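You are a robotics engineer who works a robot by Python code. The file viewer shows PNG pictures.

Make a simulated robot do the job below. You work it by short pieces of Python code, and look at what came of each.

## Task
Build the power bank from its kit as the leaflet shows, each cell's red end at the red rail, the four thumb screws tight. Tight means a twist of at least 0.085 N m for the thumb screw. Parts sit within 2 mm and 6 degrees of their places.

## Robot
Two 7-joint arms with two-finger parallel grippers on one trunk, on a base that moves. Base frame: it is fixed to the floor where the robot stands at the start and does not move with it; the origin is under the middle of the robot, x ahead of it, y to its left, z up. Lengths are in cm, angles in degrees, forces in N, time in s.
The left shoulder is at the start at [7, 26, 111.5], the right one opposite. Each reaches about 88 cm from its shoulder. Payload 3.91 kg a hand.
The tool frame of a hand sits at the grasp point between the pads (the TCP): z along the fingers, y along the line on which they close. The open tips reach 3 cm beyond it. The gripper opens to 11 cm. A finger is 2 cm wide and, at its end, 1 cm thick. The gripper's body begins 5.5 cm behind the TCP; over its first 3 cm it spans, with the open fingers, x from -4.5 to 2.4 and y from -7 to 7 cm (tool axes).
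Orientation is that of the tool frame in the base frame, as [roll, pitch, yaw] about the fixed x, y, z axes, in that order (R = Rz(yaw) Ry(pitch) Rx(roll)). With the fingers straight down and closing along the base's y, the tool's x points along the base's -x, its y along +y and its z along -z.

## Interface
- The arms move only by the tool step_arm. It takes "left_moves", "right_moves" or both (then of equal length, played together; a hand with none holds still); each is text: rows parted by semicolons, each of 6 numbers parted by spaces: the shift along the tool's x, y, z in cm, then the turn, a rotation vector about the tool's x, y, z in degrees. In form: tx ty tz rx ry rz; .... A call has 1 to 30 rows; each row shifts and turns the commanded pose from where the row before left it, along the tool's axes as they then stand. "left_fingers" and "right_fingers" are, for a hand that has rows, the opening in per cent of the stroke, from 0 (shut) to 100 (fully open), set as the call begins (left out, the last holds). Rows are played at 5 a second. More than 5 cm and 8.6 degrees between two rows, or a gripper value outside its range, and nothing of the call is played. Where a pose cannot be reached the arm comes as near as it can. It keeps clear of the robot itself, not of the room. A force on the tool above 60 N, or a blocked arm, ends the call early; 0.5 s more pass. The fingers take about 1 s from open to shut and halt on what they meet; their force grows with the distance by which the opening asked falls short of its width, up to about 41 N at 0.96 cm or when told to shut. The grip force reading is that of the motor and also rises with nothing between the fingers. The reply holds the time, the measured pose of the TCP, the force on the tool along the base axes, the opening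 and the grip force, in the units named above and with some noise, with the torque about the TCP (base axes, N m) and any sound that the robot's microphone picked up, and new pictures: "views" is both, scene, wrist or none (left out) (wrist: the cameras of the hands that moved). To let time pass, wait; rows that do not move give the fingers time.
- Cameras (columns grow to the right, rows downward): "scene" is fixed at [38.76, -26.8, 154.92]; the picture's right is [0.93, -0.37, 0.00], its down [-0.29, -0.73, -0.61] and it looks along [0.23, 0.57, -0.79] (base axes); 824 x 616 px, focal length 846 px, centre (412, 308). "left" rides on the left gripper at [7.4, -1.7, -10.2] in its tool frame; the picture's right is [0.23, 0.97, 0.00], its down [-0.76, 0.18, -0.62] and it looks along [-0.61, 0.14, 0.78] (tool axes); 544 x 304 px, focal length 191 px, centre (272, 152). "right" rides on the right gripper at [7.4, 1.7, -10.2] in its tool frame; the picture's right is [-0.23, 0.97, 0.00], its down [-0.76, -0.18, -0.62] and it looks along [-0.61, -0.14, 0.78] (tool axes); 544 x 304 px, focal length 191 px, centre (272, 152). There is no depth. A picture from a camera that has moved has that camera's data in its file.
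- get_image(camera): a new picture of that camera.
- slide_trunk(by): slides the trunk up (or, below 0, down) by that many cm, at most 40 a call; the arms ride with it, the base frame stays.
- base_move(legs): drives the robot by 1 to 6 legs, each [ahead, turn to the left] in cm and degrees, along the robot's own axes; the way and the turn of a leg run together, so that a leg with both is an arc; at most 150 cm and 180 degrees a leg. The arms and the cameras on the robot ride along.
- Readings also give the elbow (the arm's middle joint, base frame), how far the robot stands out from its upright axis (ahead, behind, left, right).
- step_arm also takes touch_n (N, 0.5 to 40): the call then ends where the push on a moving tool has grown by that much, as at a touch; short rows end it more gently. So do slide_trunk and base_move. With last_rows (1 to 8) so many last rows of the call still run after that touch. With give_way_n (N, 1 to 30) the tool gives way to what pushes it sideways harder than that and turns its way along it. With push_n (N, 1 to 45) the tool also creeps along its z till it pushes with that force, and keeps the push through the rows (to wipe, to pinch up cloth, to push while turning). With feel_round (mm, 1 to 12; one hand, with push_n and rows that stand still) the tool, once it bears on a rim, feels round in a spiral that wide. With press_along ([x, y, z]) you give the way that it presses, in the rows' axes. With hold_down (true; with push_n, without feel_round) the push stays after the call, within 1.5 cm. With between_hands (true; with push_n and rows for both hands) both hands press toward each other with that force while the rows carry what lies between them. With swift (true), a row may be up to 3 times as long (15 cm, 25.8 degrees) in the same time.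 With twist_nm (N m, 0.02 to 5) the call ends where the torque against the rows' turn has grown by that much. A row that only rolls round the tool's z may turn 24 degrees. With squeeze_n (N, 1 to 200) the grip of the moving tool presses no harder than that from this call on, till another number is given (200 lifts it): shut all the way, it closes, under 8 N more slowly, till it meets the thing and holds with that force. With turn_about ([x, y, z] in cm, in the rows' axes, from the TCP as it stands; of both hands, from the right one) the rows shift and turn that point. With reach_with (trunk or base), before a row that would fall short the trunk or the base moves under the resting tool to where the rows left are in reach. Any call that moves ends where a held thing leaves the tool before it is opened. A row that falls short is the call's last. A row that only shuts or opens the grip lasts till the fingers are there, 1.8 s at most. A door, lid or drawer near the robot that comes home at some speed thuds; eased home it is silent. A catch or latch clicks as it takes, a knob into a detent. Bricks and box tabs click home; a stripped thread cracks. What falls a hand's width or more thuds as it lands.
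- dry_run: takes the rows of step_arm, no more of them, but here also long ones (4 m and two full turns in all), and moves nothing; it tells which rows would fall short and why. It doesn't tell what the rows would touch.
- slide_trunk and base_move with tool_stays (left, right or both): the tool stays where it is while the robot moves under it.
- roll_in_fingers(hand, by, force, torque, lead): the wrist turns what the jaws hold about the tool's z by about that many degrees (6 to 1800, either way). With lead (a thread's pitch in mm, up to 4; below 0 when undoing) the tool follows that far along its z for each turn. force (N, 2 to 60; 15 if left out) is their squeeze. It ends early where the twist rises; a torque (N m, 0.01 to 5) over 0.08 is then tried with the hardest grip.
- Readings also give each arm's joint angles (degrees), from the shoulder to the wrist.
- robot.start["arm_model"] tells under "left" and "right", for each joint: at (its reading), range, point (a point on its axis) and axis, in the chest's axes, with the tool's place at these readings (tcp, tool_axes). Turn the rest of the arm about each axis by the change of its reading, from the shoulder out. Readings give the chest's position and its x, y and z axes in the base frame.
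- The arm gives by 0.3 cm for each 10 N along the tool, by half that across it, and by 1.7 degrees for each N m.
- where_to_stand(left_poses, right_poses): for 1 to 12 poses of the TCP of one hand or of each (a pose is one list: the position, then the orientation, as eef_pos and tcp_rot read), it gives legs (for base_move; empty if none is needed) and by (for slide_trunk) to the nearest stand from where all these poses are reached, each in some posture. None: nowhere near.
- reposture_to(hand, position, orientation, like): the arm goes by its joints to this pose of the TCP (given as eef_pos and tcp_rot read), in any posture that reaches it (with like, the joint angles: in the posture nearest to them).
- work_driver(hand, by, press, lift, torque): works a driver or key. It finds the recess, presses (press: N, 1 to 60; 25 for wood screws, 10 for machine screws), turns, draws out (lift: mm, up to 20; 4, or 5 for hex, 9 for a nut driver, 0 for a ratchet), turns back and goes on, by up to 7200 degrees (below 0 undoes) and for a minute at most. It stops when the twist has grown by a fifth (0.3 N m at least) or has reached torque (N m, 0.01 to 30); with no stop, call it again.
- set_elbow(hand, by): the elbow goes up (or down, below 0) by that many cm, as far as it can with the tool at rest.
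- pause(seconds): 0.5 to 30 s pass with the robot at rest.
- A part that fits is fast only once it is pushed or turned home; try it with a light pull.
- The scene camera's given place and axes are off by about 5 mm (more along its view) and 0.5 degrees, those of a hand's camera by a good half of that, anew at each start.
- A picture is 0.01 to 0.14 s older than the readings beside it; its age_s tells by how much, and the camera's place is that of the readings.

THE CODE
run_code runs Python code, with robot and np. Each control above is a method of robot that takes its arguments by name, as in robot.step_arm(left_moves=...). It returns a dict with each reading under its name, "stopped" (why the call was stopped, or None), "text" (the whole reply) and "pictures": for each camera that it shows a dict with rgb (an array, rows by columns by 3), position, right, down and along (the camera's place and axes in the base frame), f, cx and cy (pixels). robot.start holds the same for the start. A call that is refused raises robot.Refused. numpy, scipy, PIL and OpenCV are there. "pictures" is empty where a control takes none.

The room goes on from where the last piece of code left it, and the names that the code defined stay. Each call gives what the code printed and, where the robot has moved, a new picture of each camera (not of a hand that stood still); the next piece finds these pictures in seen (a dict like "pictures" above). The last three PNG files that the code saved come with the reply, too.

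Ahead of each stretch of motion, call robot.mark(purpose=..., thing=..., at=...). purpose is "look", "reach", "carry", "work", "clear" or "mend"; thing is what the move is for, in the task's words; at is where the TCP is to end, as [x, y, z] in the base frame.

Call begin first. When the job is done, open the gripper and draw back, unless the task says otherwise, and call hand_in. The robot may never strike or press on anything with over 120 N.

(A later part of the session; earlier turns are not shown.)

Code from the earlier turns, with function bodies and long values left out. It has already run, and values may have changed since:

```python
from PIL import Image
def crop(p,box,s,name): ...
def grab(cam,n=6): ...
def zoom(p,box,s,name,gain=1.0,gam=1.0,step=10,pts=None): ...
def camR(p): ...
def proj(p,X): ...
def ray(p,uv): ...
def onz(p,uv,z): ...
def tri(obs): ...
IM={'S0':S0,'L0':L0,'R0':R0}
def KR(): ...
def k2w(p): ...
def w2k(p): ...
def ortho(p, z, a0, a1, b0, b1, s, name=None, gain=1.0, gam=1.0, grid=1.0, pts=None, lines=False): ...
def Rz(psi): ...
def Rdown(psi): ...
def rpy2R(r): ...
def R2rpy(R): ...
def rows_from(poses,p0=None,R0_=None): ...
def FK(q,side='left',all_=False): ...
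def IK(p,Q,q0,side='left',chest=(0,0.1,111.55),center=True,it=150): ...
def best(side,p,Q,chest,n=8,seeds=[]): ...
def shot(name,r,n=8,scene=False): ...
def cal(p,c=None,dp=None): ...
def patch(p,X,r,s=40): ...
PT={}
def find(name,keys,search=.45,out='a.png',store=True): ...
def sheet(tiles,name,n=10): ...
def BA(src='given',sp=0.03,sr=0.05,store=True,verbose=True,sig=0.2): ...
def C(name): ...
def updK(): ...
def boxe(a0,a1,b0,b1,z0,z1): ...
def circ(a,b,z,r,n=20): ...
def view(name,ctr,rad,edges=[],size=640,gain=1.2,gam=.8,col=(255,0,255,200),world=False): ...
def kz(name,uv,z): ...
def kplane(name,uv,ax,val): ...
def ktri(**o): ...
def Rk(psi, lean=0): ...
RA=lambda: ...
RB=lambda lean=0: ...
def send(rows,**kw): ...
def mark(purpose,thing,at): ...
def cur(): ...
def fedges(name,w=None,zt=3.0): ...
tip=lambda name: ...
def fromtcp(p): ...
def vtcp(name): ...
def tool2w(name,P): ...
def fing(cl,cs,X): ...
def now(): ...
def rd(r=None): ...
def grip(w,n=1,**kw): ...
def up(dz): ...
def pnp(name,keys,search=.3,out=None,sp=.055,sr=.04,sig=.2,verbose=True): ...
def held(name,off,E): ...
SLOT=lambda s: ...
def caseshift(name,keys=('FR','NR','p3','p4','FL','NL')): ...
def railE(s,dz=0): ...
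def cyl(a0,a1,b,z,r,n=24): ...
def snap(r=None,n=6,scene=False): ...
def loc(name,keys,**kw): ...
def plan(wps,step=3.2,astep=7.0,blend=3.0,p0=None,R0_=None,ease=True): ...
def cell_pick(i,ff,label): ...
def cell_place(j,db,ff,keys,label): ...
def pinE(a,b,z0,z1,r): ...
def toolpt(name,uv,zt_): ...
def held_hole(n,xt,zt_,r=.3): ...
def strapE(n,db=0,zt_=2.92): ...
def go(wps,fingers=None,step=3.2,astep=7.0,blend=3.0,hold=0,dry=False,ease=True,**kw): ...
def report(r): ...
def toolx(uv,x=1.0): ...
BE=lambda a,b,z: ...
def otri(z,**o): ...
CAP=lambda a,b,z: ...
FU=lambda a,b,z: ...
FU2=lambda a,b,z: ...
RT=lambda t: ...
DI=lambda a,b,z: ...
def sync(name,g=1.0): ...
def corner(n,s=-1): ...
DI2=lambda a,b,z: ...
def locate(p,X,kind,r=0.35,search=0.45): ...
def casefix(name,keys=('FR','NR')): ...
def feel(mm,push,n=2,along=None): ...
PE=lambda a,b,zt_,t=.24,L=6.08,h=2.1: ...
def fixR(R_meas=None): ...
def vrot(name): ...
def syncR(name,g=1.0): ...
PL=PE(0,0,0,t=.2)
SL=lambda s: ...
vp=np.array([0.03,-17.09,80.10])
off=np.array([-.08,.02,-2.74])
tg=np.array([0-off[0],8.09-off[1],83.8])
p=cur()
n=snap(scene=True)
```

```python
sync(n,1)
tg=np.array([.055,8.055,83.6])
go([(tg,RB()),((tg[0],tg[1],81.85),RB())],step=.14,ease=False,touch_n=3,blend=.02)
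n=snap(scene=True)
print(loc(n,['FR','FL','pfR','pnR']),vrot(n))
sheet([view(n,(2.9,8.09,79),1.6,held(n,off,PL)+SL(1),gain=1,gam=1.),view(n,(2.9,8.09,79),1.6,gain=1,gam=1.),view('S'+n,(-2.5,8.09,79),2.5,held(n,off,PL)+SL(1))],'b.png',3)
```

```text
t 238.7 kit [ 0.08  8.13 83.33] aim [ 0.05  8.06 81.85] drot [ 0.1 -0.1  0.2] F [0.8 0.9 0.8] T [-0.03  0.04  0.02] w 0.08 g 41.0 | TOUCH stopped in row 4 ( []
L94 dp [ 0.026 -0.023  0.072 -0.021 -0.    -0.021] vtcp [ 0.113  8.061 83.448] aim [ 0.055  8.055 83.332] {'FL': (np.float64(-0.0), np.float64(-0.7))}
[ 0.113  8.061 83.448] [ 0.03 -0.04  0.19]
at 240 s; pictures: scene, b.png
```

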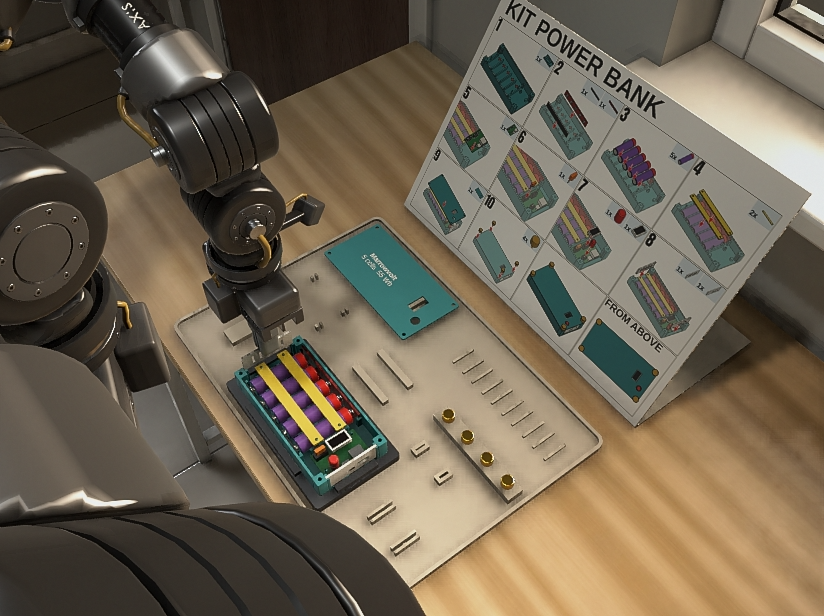

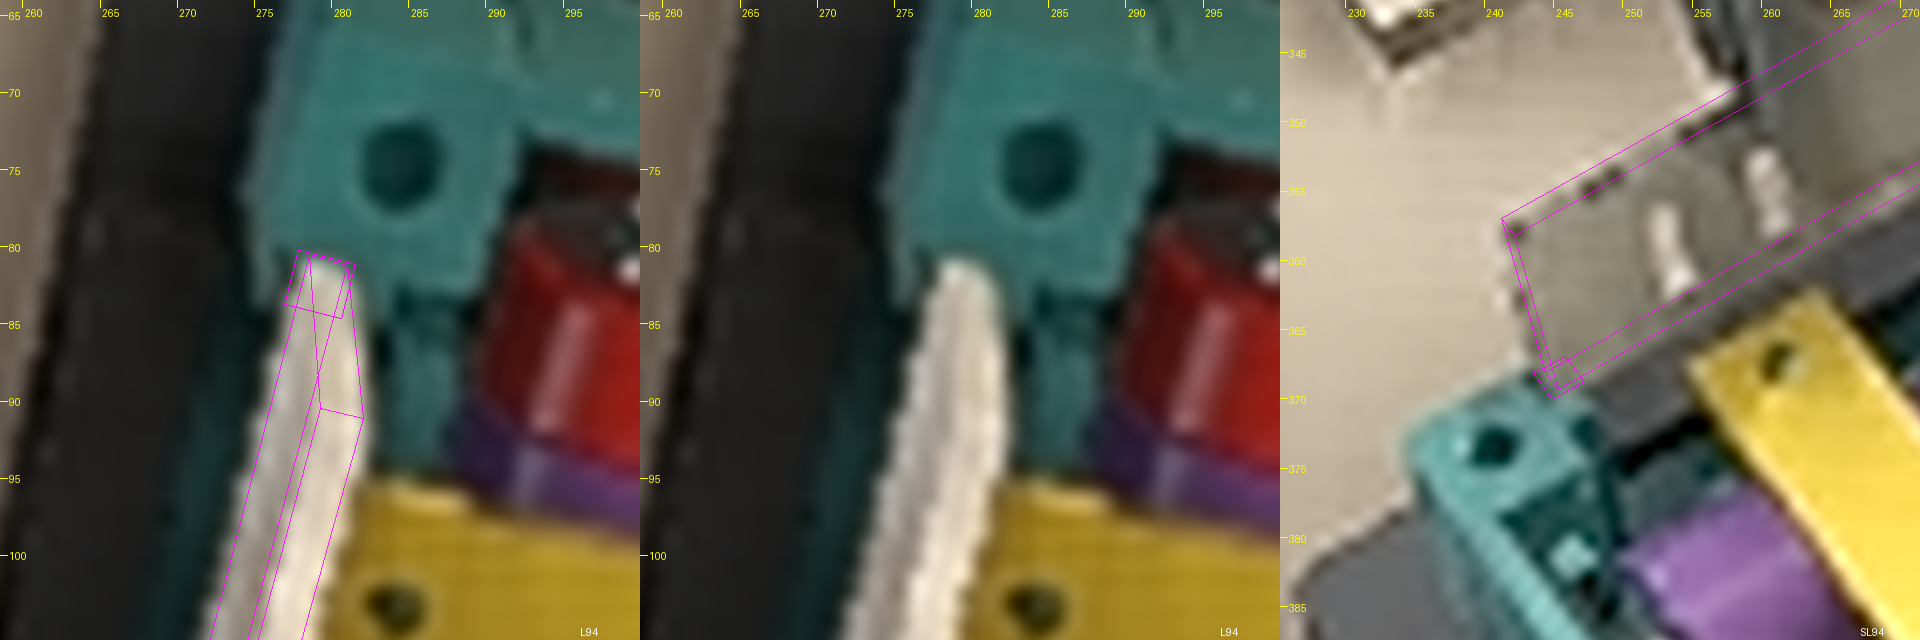

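```python
sync(n,1); p=cur()
tg=p+[-.07,.03,0.02]
go([(tg,RB()),(tg+[0,0,-.001],RB()),((tg[0],tg[1],81.85),RB())],step=.14,ease=False,touch_n=3,blend=.001)
n=snap(scene=True)
print(loc(n,['FR','FL','pfR','pnR']),vrot(n))
sheet([view(n,(2.9,8.09,79),1.6,held(n,off,PL)+SL(1),gain=1,gam=1.),view(n,(2.9,8.09,79),1.6,gain=1,gam=1.),view('S'+n,(-2.5,8.09,79),2.5,held(n,off,PL)+SL(1))],'b.png',3)
```

```text
t 246.0 kit [-0.    8.07 81.84] aim [ 0.04  8.09 81.85] drot [ 0.1 -0.1  0.3] F [0.1 2.  1.2] T [ 0.04 -0.04  0.  ] w 0.08 g 41.0 | None []
L95 dp [ 0.051 -0.032  0.001 -0.013 -0.009 -0.031] vtcp [ 0.036  8.063 81.86 ] aim [ 0.043  8.091 81.85 ] {'FL': (np.float64(0.1), np.float64(-1.0))}
[ 0.036  8.063 81.86 ] [ 0.07 -0.13  0.27]
at 246 s; pictures: scene, left, b.png
```

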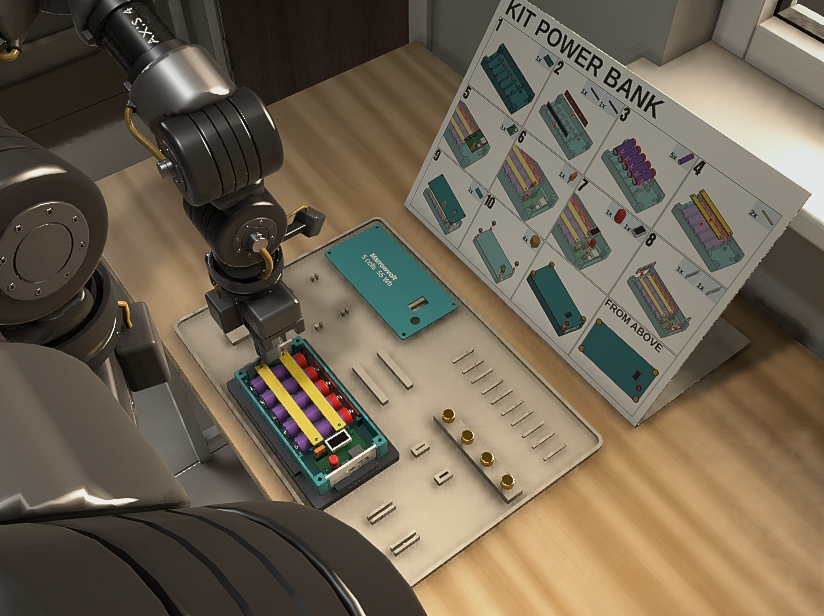

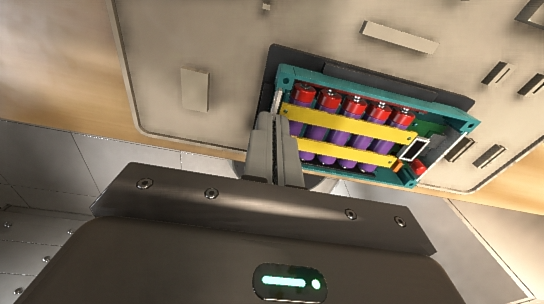

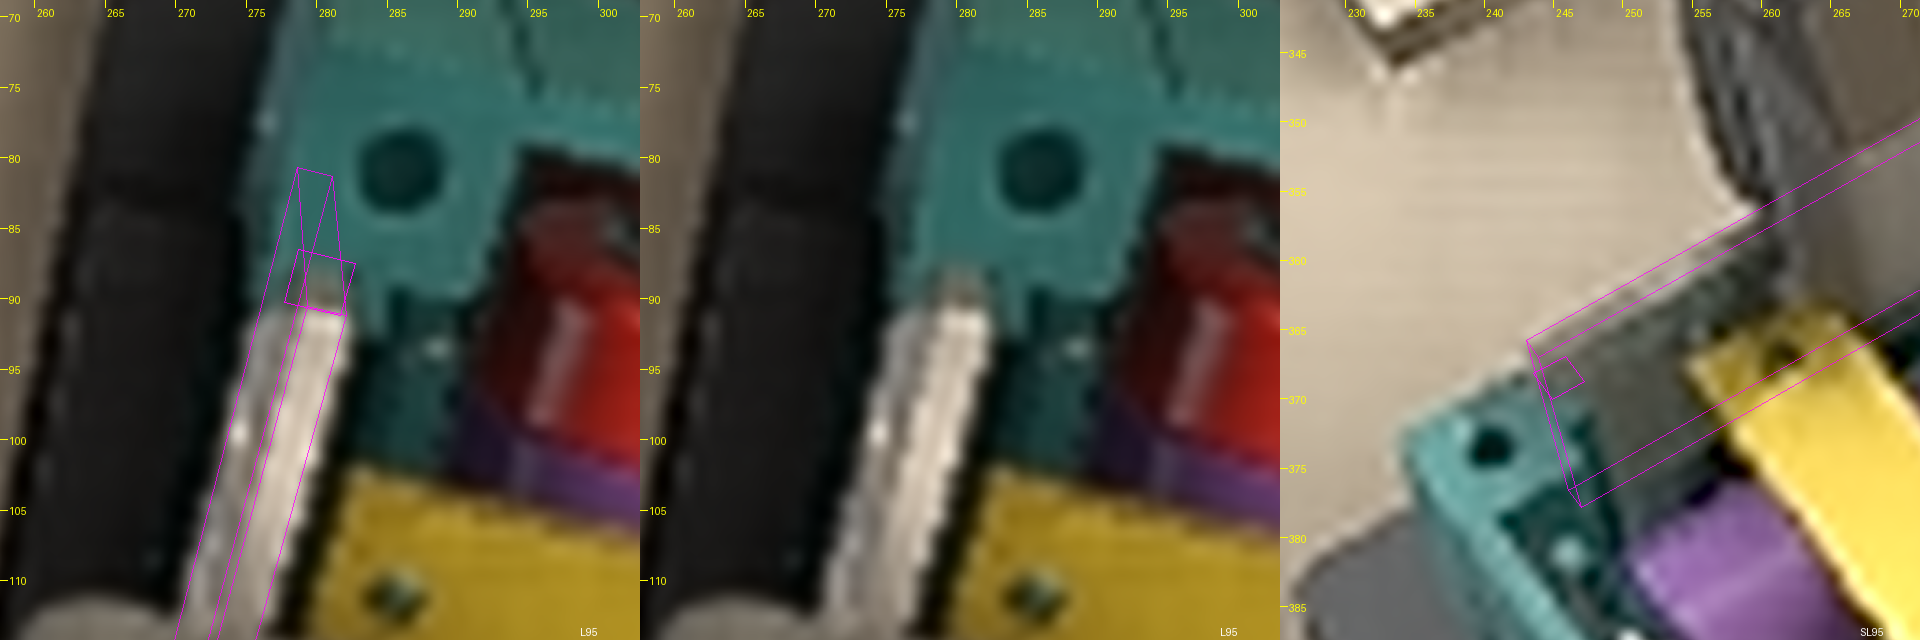

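```python
mark('clear','vent end plate',(0.04,8.08,81.85))
grip(.8,n=2)
n=snap(scene=True)
print(loc(n,['FR','FL','pfR','pnR']),vrot(n))
sheet([view(n,(2.9,8.09,78.6),1.6,PE(0,8.09,78.59,t=.2),gain=1,gam=1.),view(n,(2.9,8.09,78.6),1.6,gain=1,gam=1.),view('S'+n,(-2.5,8.09,78.6),2.5,PE(0,8.09,78.59,t=.2))],'b.png',3)
ortho(C('S'+n),76.17,10,28,-1,23,45,'a.png',gain=1.1,gam=.9)
cand=[]
for k in IM:
    if k.startswith('L'):
        try:
            p=C(k); X=k2w([22.4,10.8,76]); uv=proj(p,X)[0]; d=np.linalg.norm(X-p['position'])
            if 5<uv[0]<540 and 5<uv[1]<200 and (X-p['position'])@p['along']>0: cand.append((round(d,1),k,uv.round(),w2k(p['position']).round(1)))
        except Exception as e: pass
for c in sorted(cand,key=lambda c:c[0])[:12]: print(c)
```

```text
t 246.9 kit [-0.08  7.99 81.97] aim [ 0.04  8.09 81.85] drot [-0.  -0.1 -0.4] F [0.3 0.1 0.9] T [-0.02  0.04  0.01] w 0.84 g 0.1 | None ['left_mean force: [0.29, 0.36, 0.25]']
L96 dp [ 0.09   0.075 -0.015  0.003 -0.011 -0.017] vtcp [ 0.049  8.025 81.882] aim [ 0.043  8.091 81.85 ] {'FL': (np.float64(-0.0), np.float64(-0.6))}
[ 0.049  8.025 81.882] [ 0.04 -0.14 -0.39]
(np.float64(18.8), 'L55', array([509.,   6.]), array([ 9.6,  8. , 89.4]))
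(np.float64(21.6), 'L12', array([375., 168.]), array([ 9.5, 21.1, 89.9]))
(np.float64(21.7), 'L13', array([375., 167.]), array([ 9.4, 21.1, 90.1]))
(np.float64(23.8), 'L3', array([406., 175.]), array([ 6. , 21.1, 89.8]))
(np.float64(24.0), 'L4', array([406., 174.]), array([ 5.9, 21.2, 90. ]))
(np.float64(25.9), 'L17', array([537.,  52.]), array([ 2.2,  9.2, 92.1]))
(np.float64(26.0), 'L16', array([536.,  54.]), array([ 2.1,  9.2, 92.1]))
(np.float64(26.2), 'L2', array([389., 153.]), array([ 5.9, 21.3, 93.5]))
(np.float64(26.3), 'L15', array([529.,  52.]), array([ 2.2,  9.3, 92.7]))
(np.float64(27.3), 'L14', array([515.,  49.]), array([ 1.9,  9.2, 94. ]))
(np.float64(29.1), 'L41', array([517., 116.]), array([-1.6, 13.8, 92.2]))
(np.float64(29.1), 'L42', array([516., 115.]), array([-1.6, 13.8, 92.2]))
at 247 s; pictures: scene, left, b.png, a.png
```

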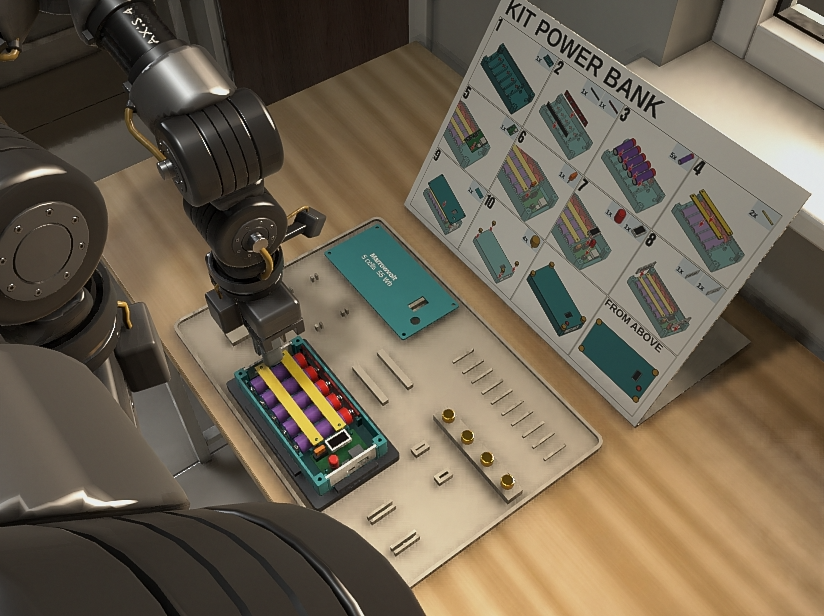

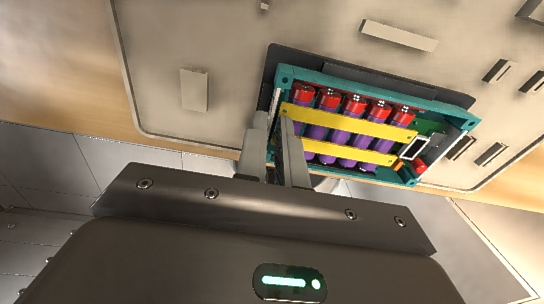

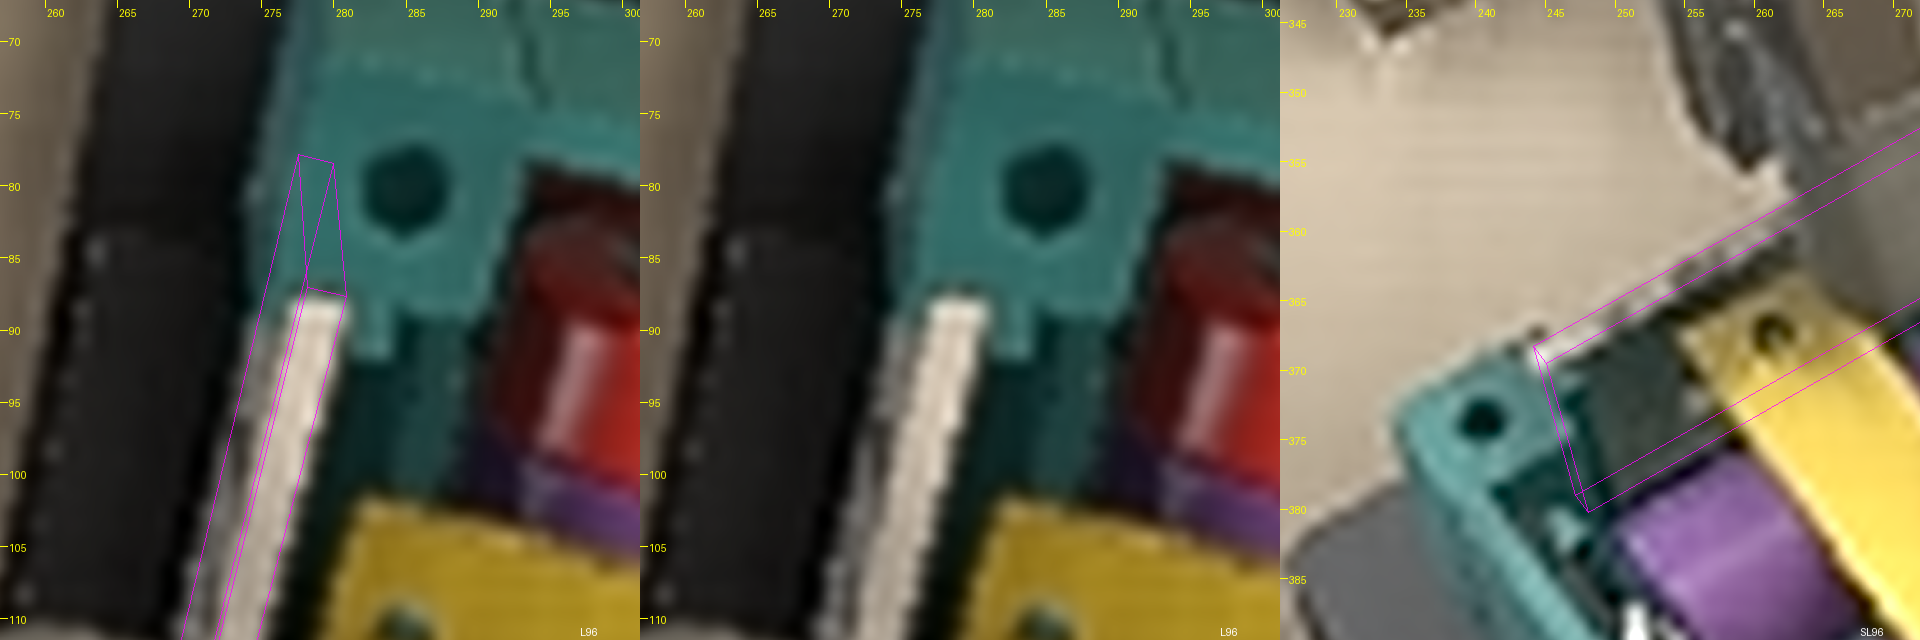

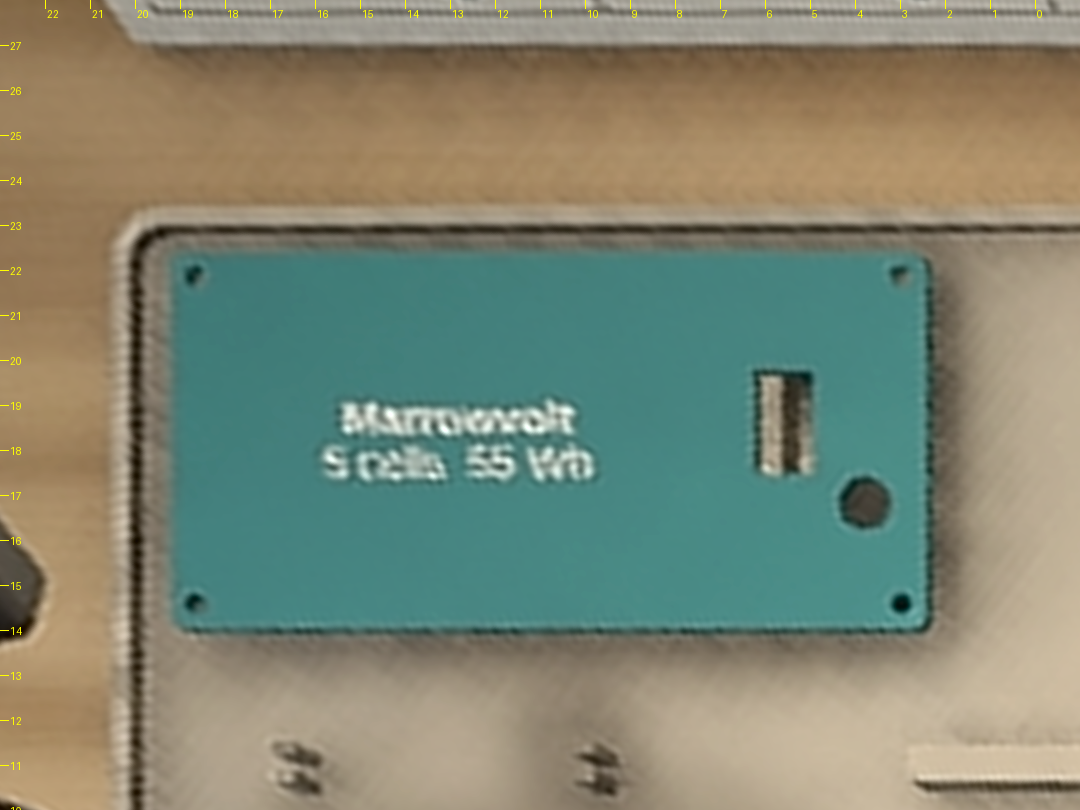

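```python
def LE(ca=18.23,cb=10.82,z=76.19,t=.24): return boxe(ca-4.19,ca+4.19,cb-8.39,cb+8.39,z-t,z)
def rim(z,a0=23.1,a1=23.55,b0=-20,b1=20): return [([a0,b,z],[a0,b+2,z]) for b in range(b0,b1,2)]+[([a1,b,z],[a1,b+2,z]) for b in range(b0,b1,2)]+[([a0,b,75.27],[a0,b+2,75.27]) for b in range(b0,b1,2)]
T=[view('L12',(22.5,18,76),2.5,LE()+rim(75.6),size=480),view('L12',(14.2,18.8,76),1.5,LE(),size=480),view('L55',(14.2,3,76),1.5,LE(),size=480),view('S'+n,(22.5,3,76),2.5,LE()+rim(75.6),size=480),
   view('L79',(23.3,-10,75.5),3,rim(75.6),size=480),view('L73',(23.3,-14,75.5),3,rim(75.6),size=480),view('L66',(23.3,-10,75.5),3,rim(75.6),size=480),view('S'+n,(23.3,-14,75.5),2.5,rim(75.6),size=480)]
sheet(T,'a.png',4)
```

```text
at 247 s; pictures: a.png
```

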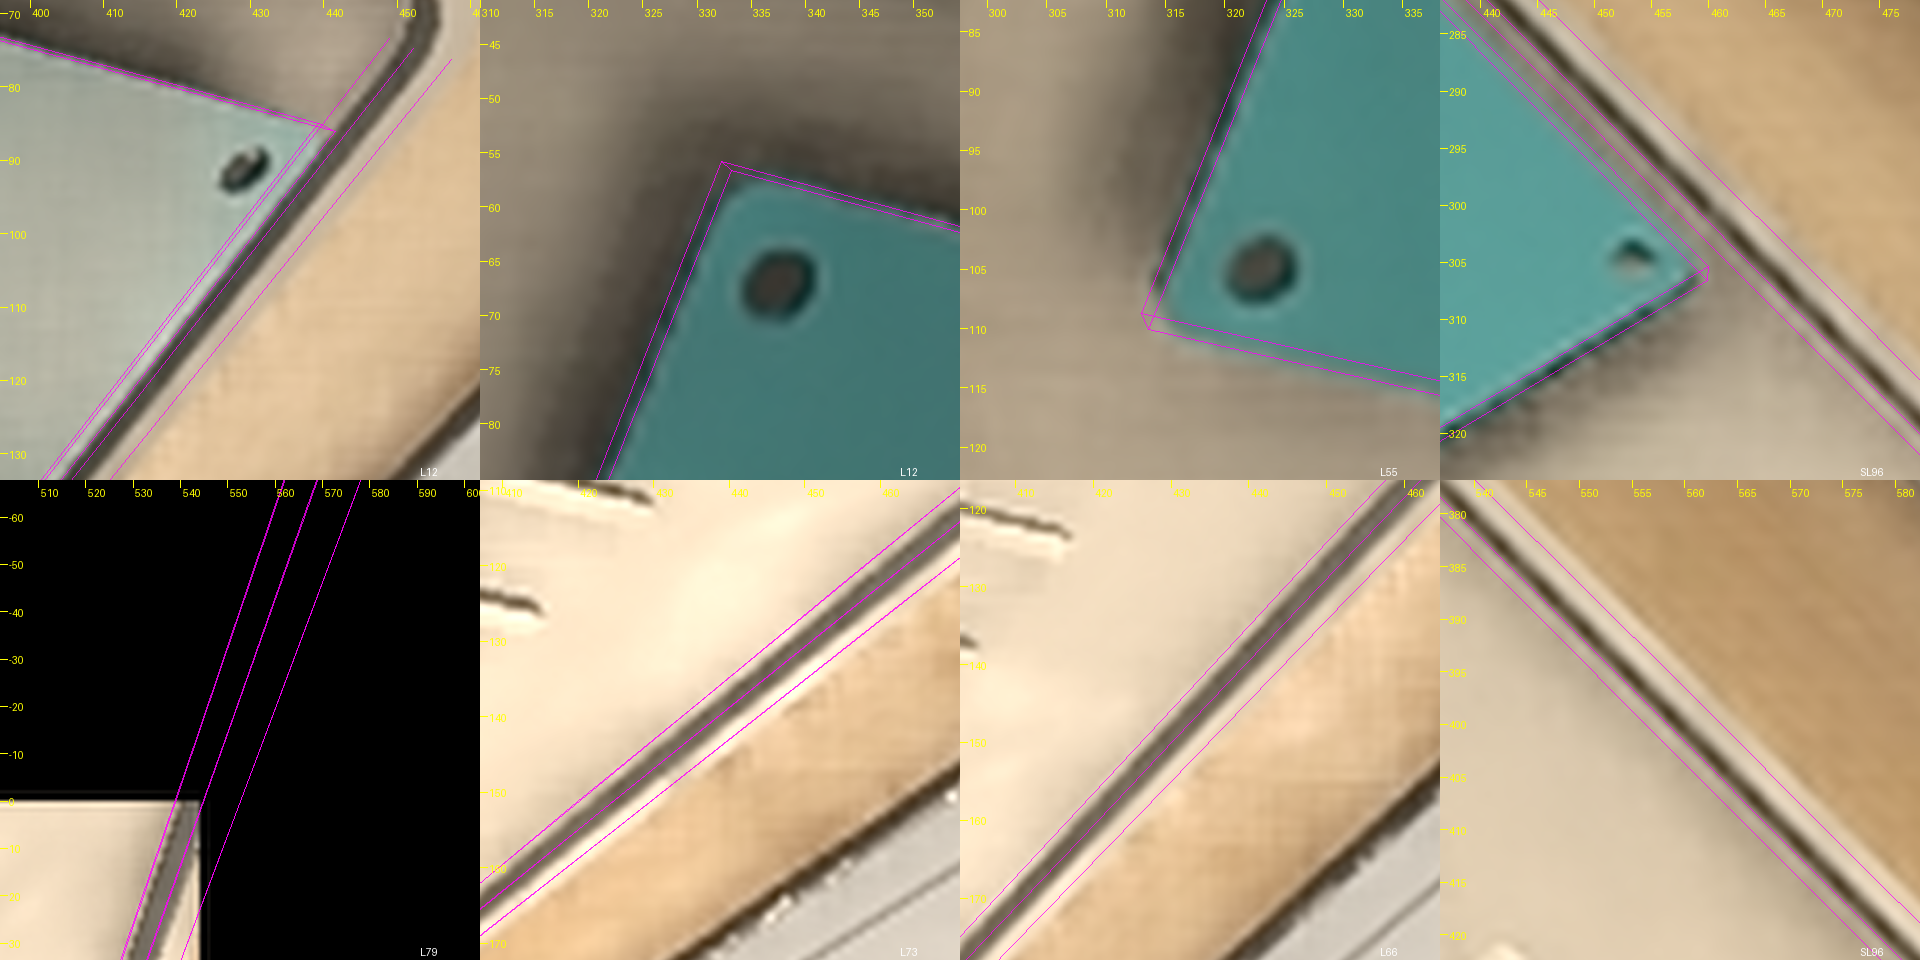

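```python
sync(n,.5)
lp=np.array([18.23,12.1,78.97])
mark('reach','lid',lp)
p=cur()
go([((p[0],p[1],84.0),RB()),((lp[0],lp[1],83.5),RA()),((lp[0],lp[1],80.0),RA())],blend=1.6,fingers=9.6,hold=1)
n=snap(scene=True)
Image.fromarray(C(n)['rgb']).resize((1088,608),Image.LANCZOS).save('b.png')
print(loc(n,['lidNL','lidFL','lidBtn'],out='a.png'),vrot(n))
```

```text
t 251.2 kit [18.12 12.16 79.88] aim [18.23 12.1  80.  ] drot [-0.2  0.3 -0.2] F [-0.1 -0.3 -0.9] T [0.   0.   0.01] w 9.63 g 0.0 | None []
L97 dp [-0.007  0.047 -0.026 -0.006  0.002  0.018] vtcp [18.129 12.172 79.904] aim [18.23 12.1  80.  ] {'lidFL': (np.float64(-1.6), np.float64(-0.1)), 'lidBtn': (np.float64(0.3), np.float64(3.2))}
[18.129 12.172 79.904] [-0.21  0.29 -0.14]
at 251 s; pictures: scene, left, b.png, a.png
```

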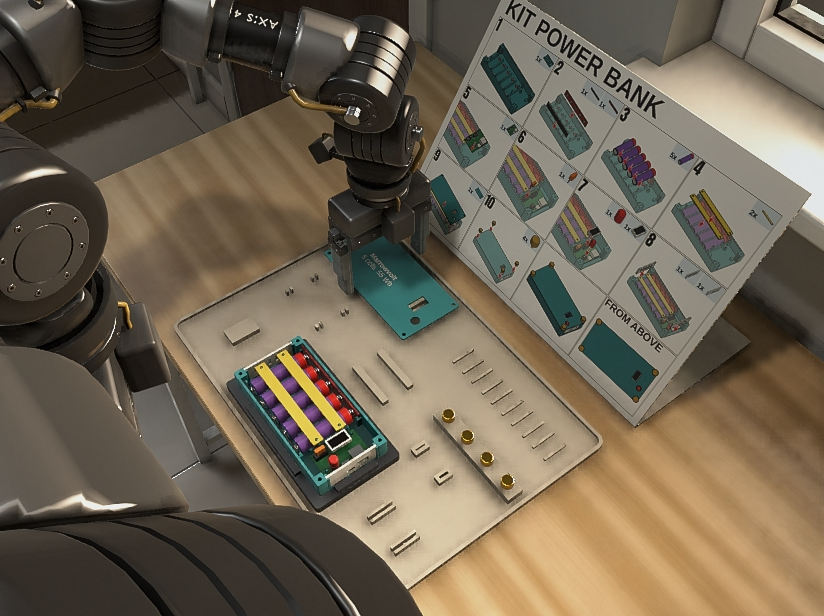

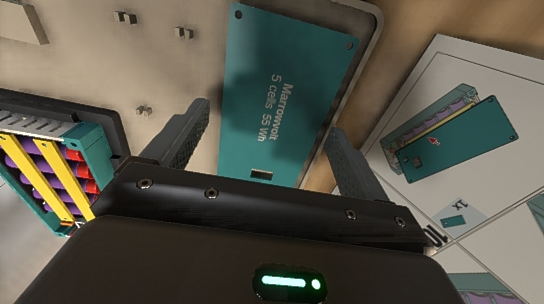

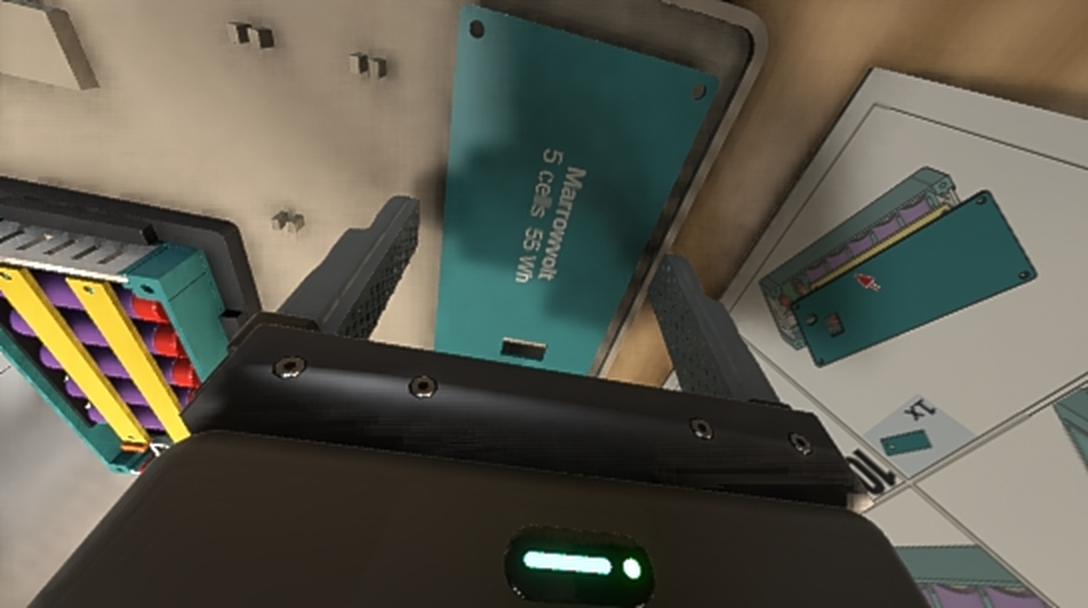

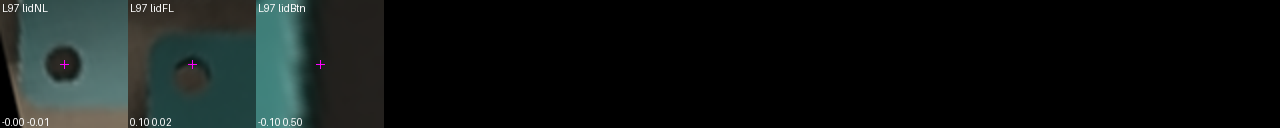

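```python
print(loc(n,['lidNL','FL'],out='c.png'),vrot(n))
ortho(C('S'+n),78.4,-6,6,-10,10,70,'a.png',gain=1.25,gam=.8)
ims=[np.array(ortho(C(n),76.19,a-1,a+1,17.7,19.7,200,gain=1.5,gam=.8,grid=.2,lines=True)) for a in (14.6,21.87)]
ims+=[np.array(ortho(C('S0'),76.19,a-1,a+1,b-1,b+1,200,gain=1.2,gam=.8,grid=.2,lines=True)) for a,b in ((14.6,18.7),(21.87,18.7),(14.6,3),(21.87,3),(16.8,3.8))]
sheet(ims,'b.png',4)
```

```text
L97 dp [0.011 0.046 0.013 0.008 0.005 0.042] vtcp [18.149 12.169 79.941] aim [18.23 12.1  80.  ] {'FL': (np.float64(0.2), np.float64(0.5))}
[18.149 12.169 79.941] [-0.19  0.29 -0.12]
at 251 s; pictures: c.png, a.png, b.png
```

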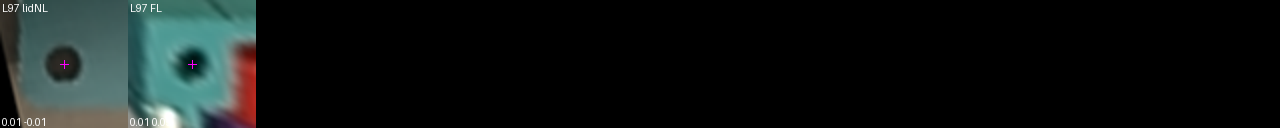

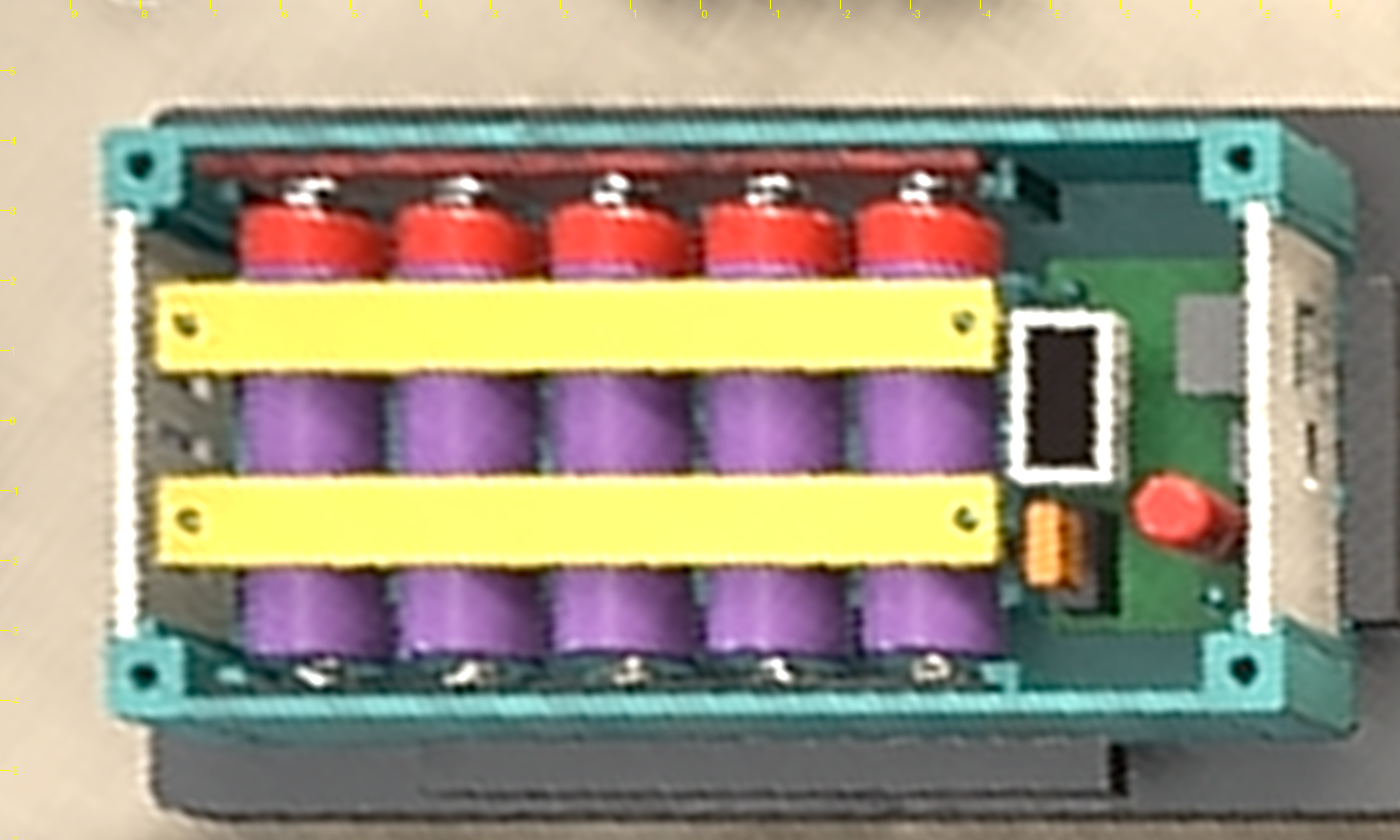

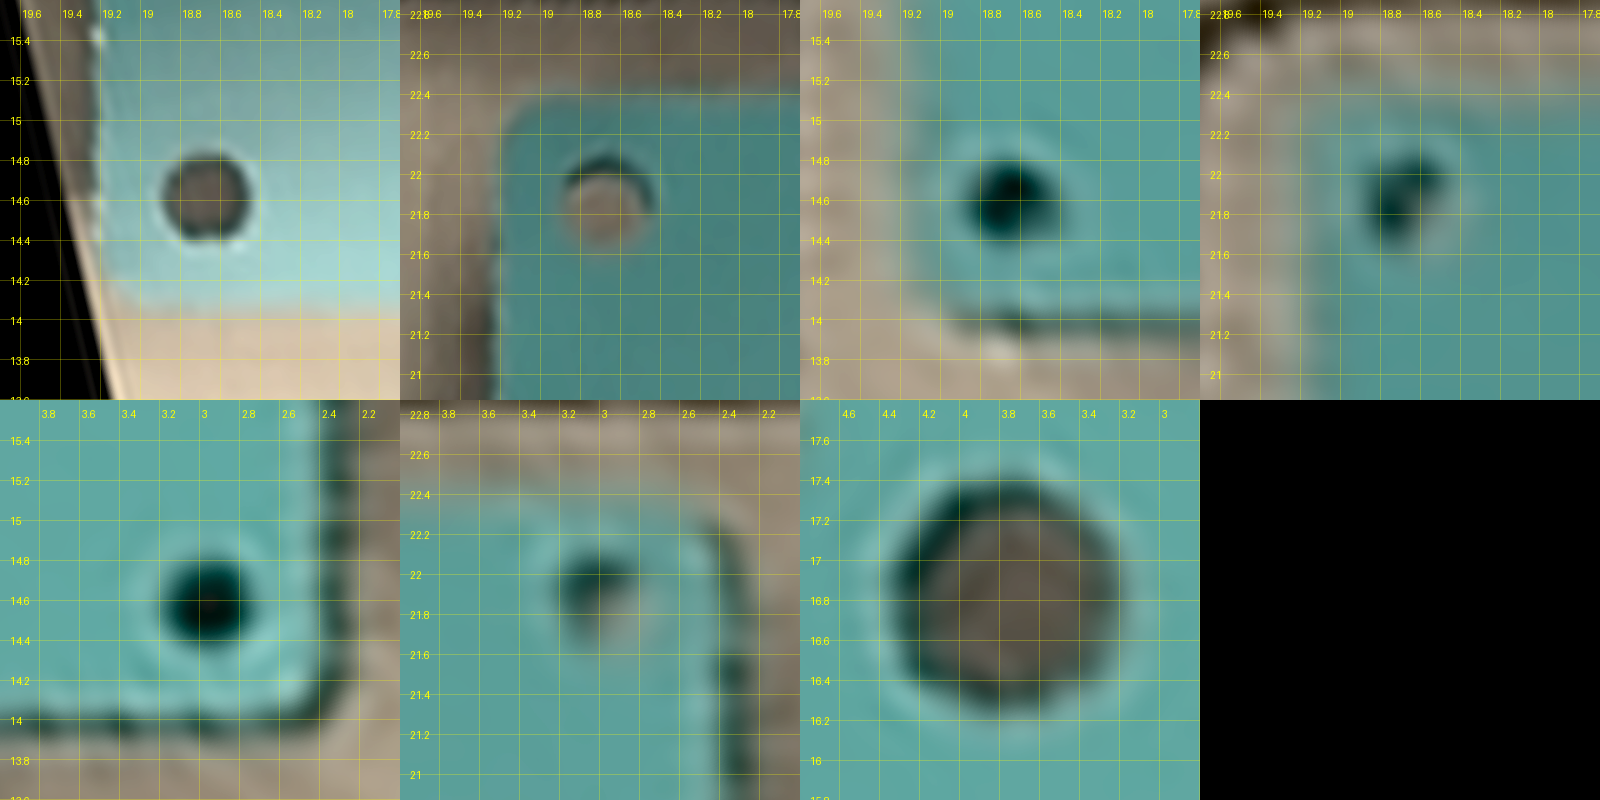

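```python
print(caseshift('S'+n,('FR','NR','FL','NL')))
def capE(a,b,z0,z1,r=.47): return circ(a,b,z0,r)+circ(a,b,z1,r)
E=capE(-1.42,-7.02,77.8,78.95)
T=[view(k,(-1.4,-7,78.3),1.4,E,size=460,gain=1,gam=1) for k in ['L85','L86','L91','L92','L95','L96','S'+n,'SL96']]
E2=capE(4.76,-11.70,75.27,76.42)
T+=[view(k,(4.77,-11.71,75.8),1.4,E2,size=460,gain=1,gam=1) for k in ['L73','L79','L55','S0']]
sheet(T,'a.png',4)
```

```text
{'FR': array([0.036, 0.025]), 'NR': array([ 0.032, -0.022]), 'FL': array([-0.058,  0.012]), 'NL': array([-0.049, -0.031])}
at 251 s; pictures: a.png
```

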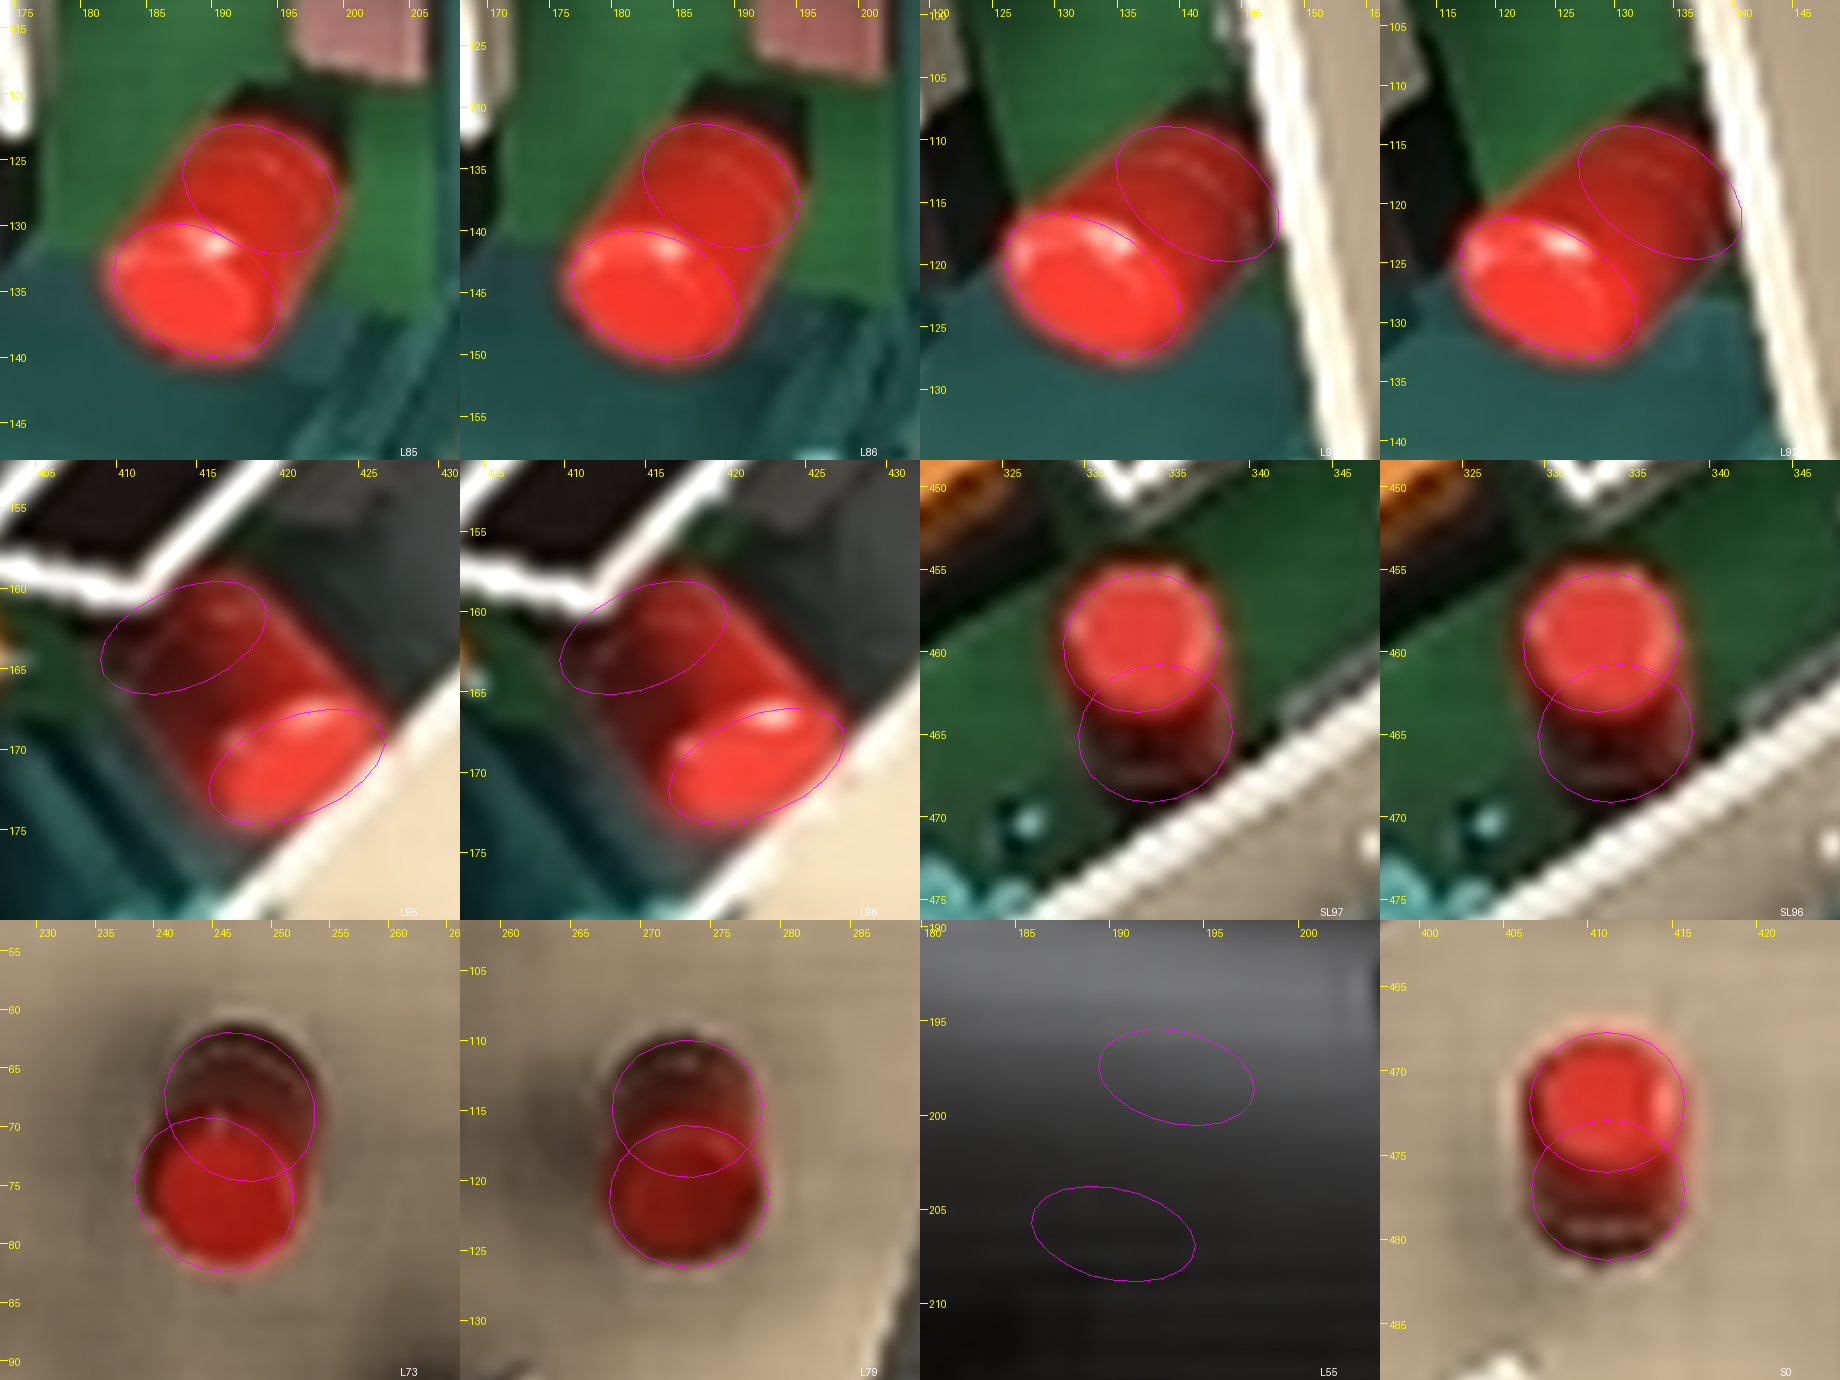

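```python
sync(n,.7); syncR(n,.5)
lp=np.array([18.235,12.15,78.94])
go([(lp,RA())],step=.35,touch_n=4,fingers=9.0)
grip(0,n=1,squeeze_n=18)
n=snap(scene=True)
print(loc(n,['lidNL','FL']),vrot(n))
ims=[np.array(ortho(C(n),76.16,a-1,a+1,17.7,19.7,200,gain=1.5,gam=.8,grid=.2,lines=True)) for a in (14.6,21.87)]
ims+=[np.array(ortho(C('S'+n),76.19,a-1,a+1,b-1,b+1,200,gain=1.2,gam=.8,grid=.2,lines=True)) for a,b in ((14.6,3),(21.87,3))]
ims+=[view(k,X,1.6,size=400) for k,X in ((n,(14,12.1,76.1)),(n,(22.4,12.1,76.1)),('S'+n,(14,12.1,76.1)),('S'+n,(22.4,12.1,76.1)))]
sheet(ims,'b.png',4)
```

```text
t 252.6 kit [18.14 12.22 78.88] aim [18.24 12.15 78.94] drot [-0.1 -0.4 -0.1] F [-0.9  0.3  0.8] T [ 0.02 -0.01  0.  ] w 8.93 g 0.1 | None []
t 253.6 kit [18.2  12.3  79.02] aim [18.24 12.15 78.94] drot [-0.1 -0.4 -0.1] F [0.6 0.5 1.1] T [ 0.01 -0.    0.02] w 8.31 g 15.3 | None ['left_mean force: [-0.03, 0.14, 0.15]']
L98 dp [ 0.069 -0.032 -0.041  0.008 -0.005  0.058] vtcp [18.214 12.226 78.946] aim [18.235 12.15  78.94 ] {'FL': (np.float64(0.5), np.float64(1.0))}
[18.214 12.226 78.946] [-0.17 -0.38 -0.07]
at 254 s; pictures: scene, left, b.png
```

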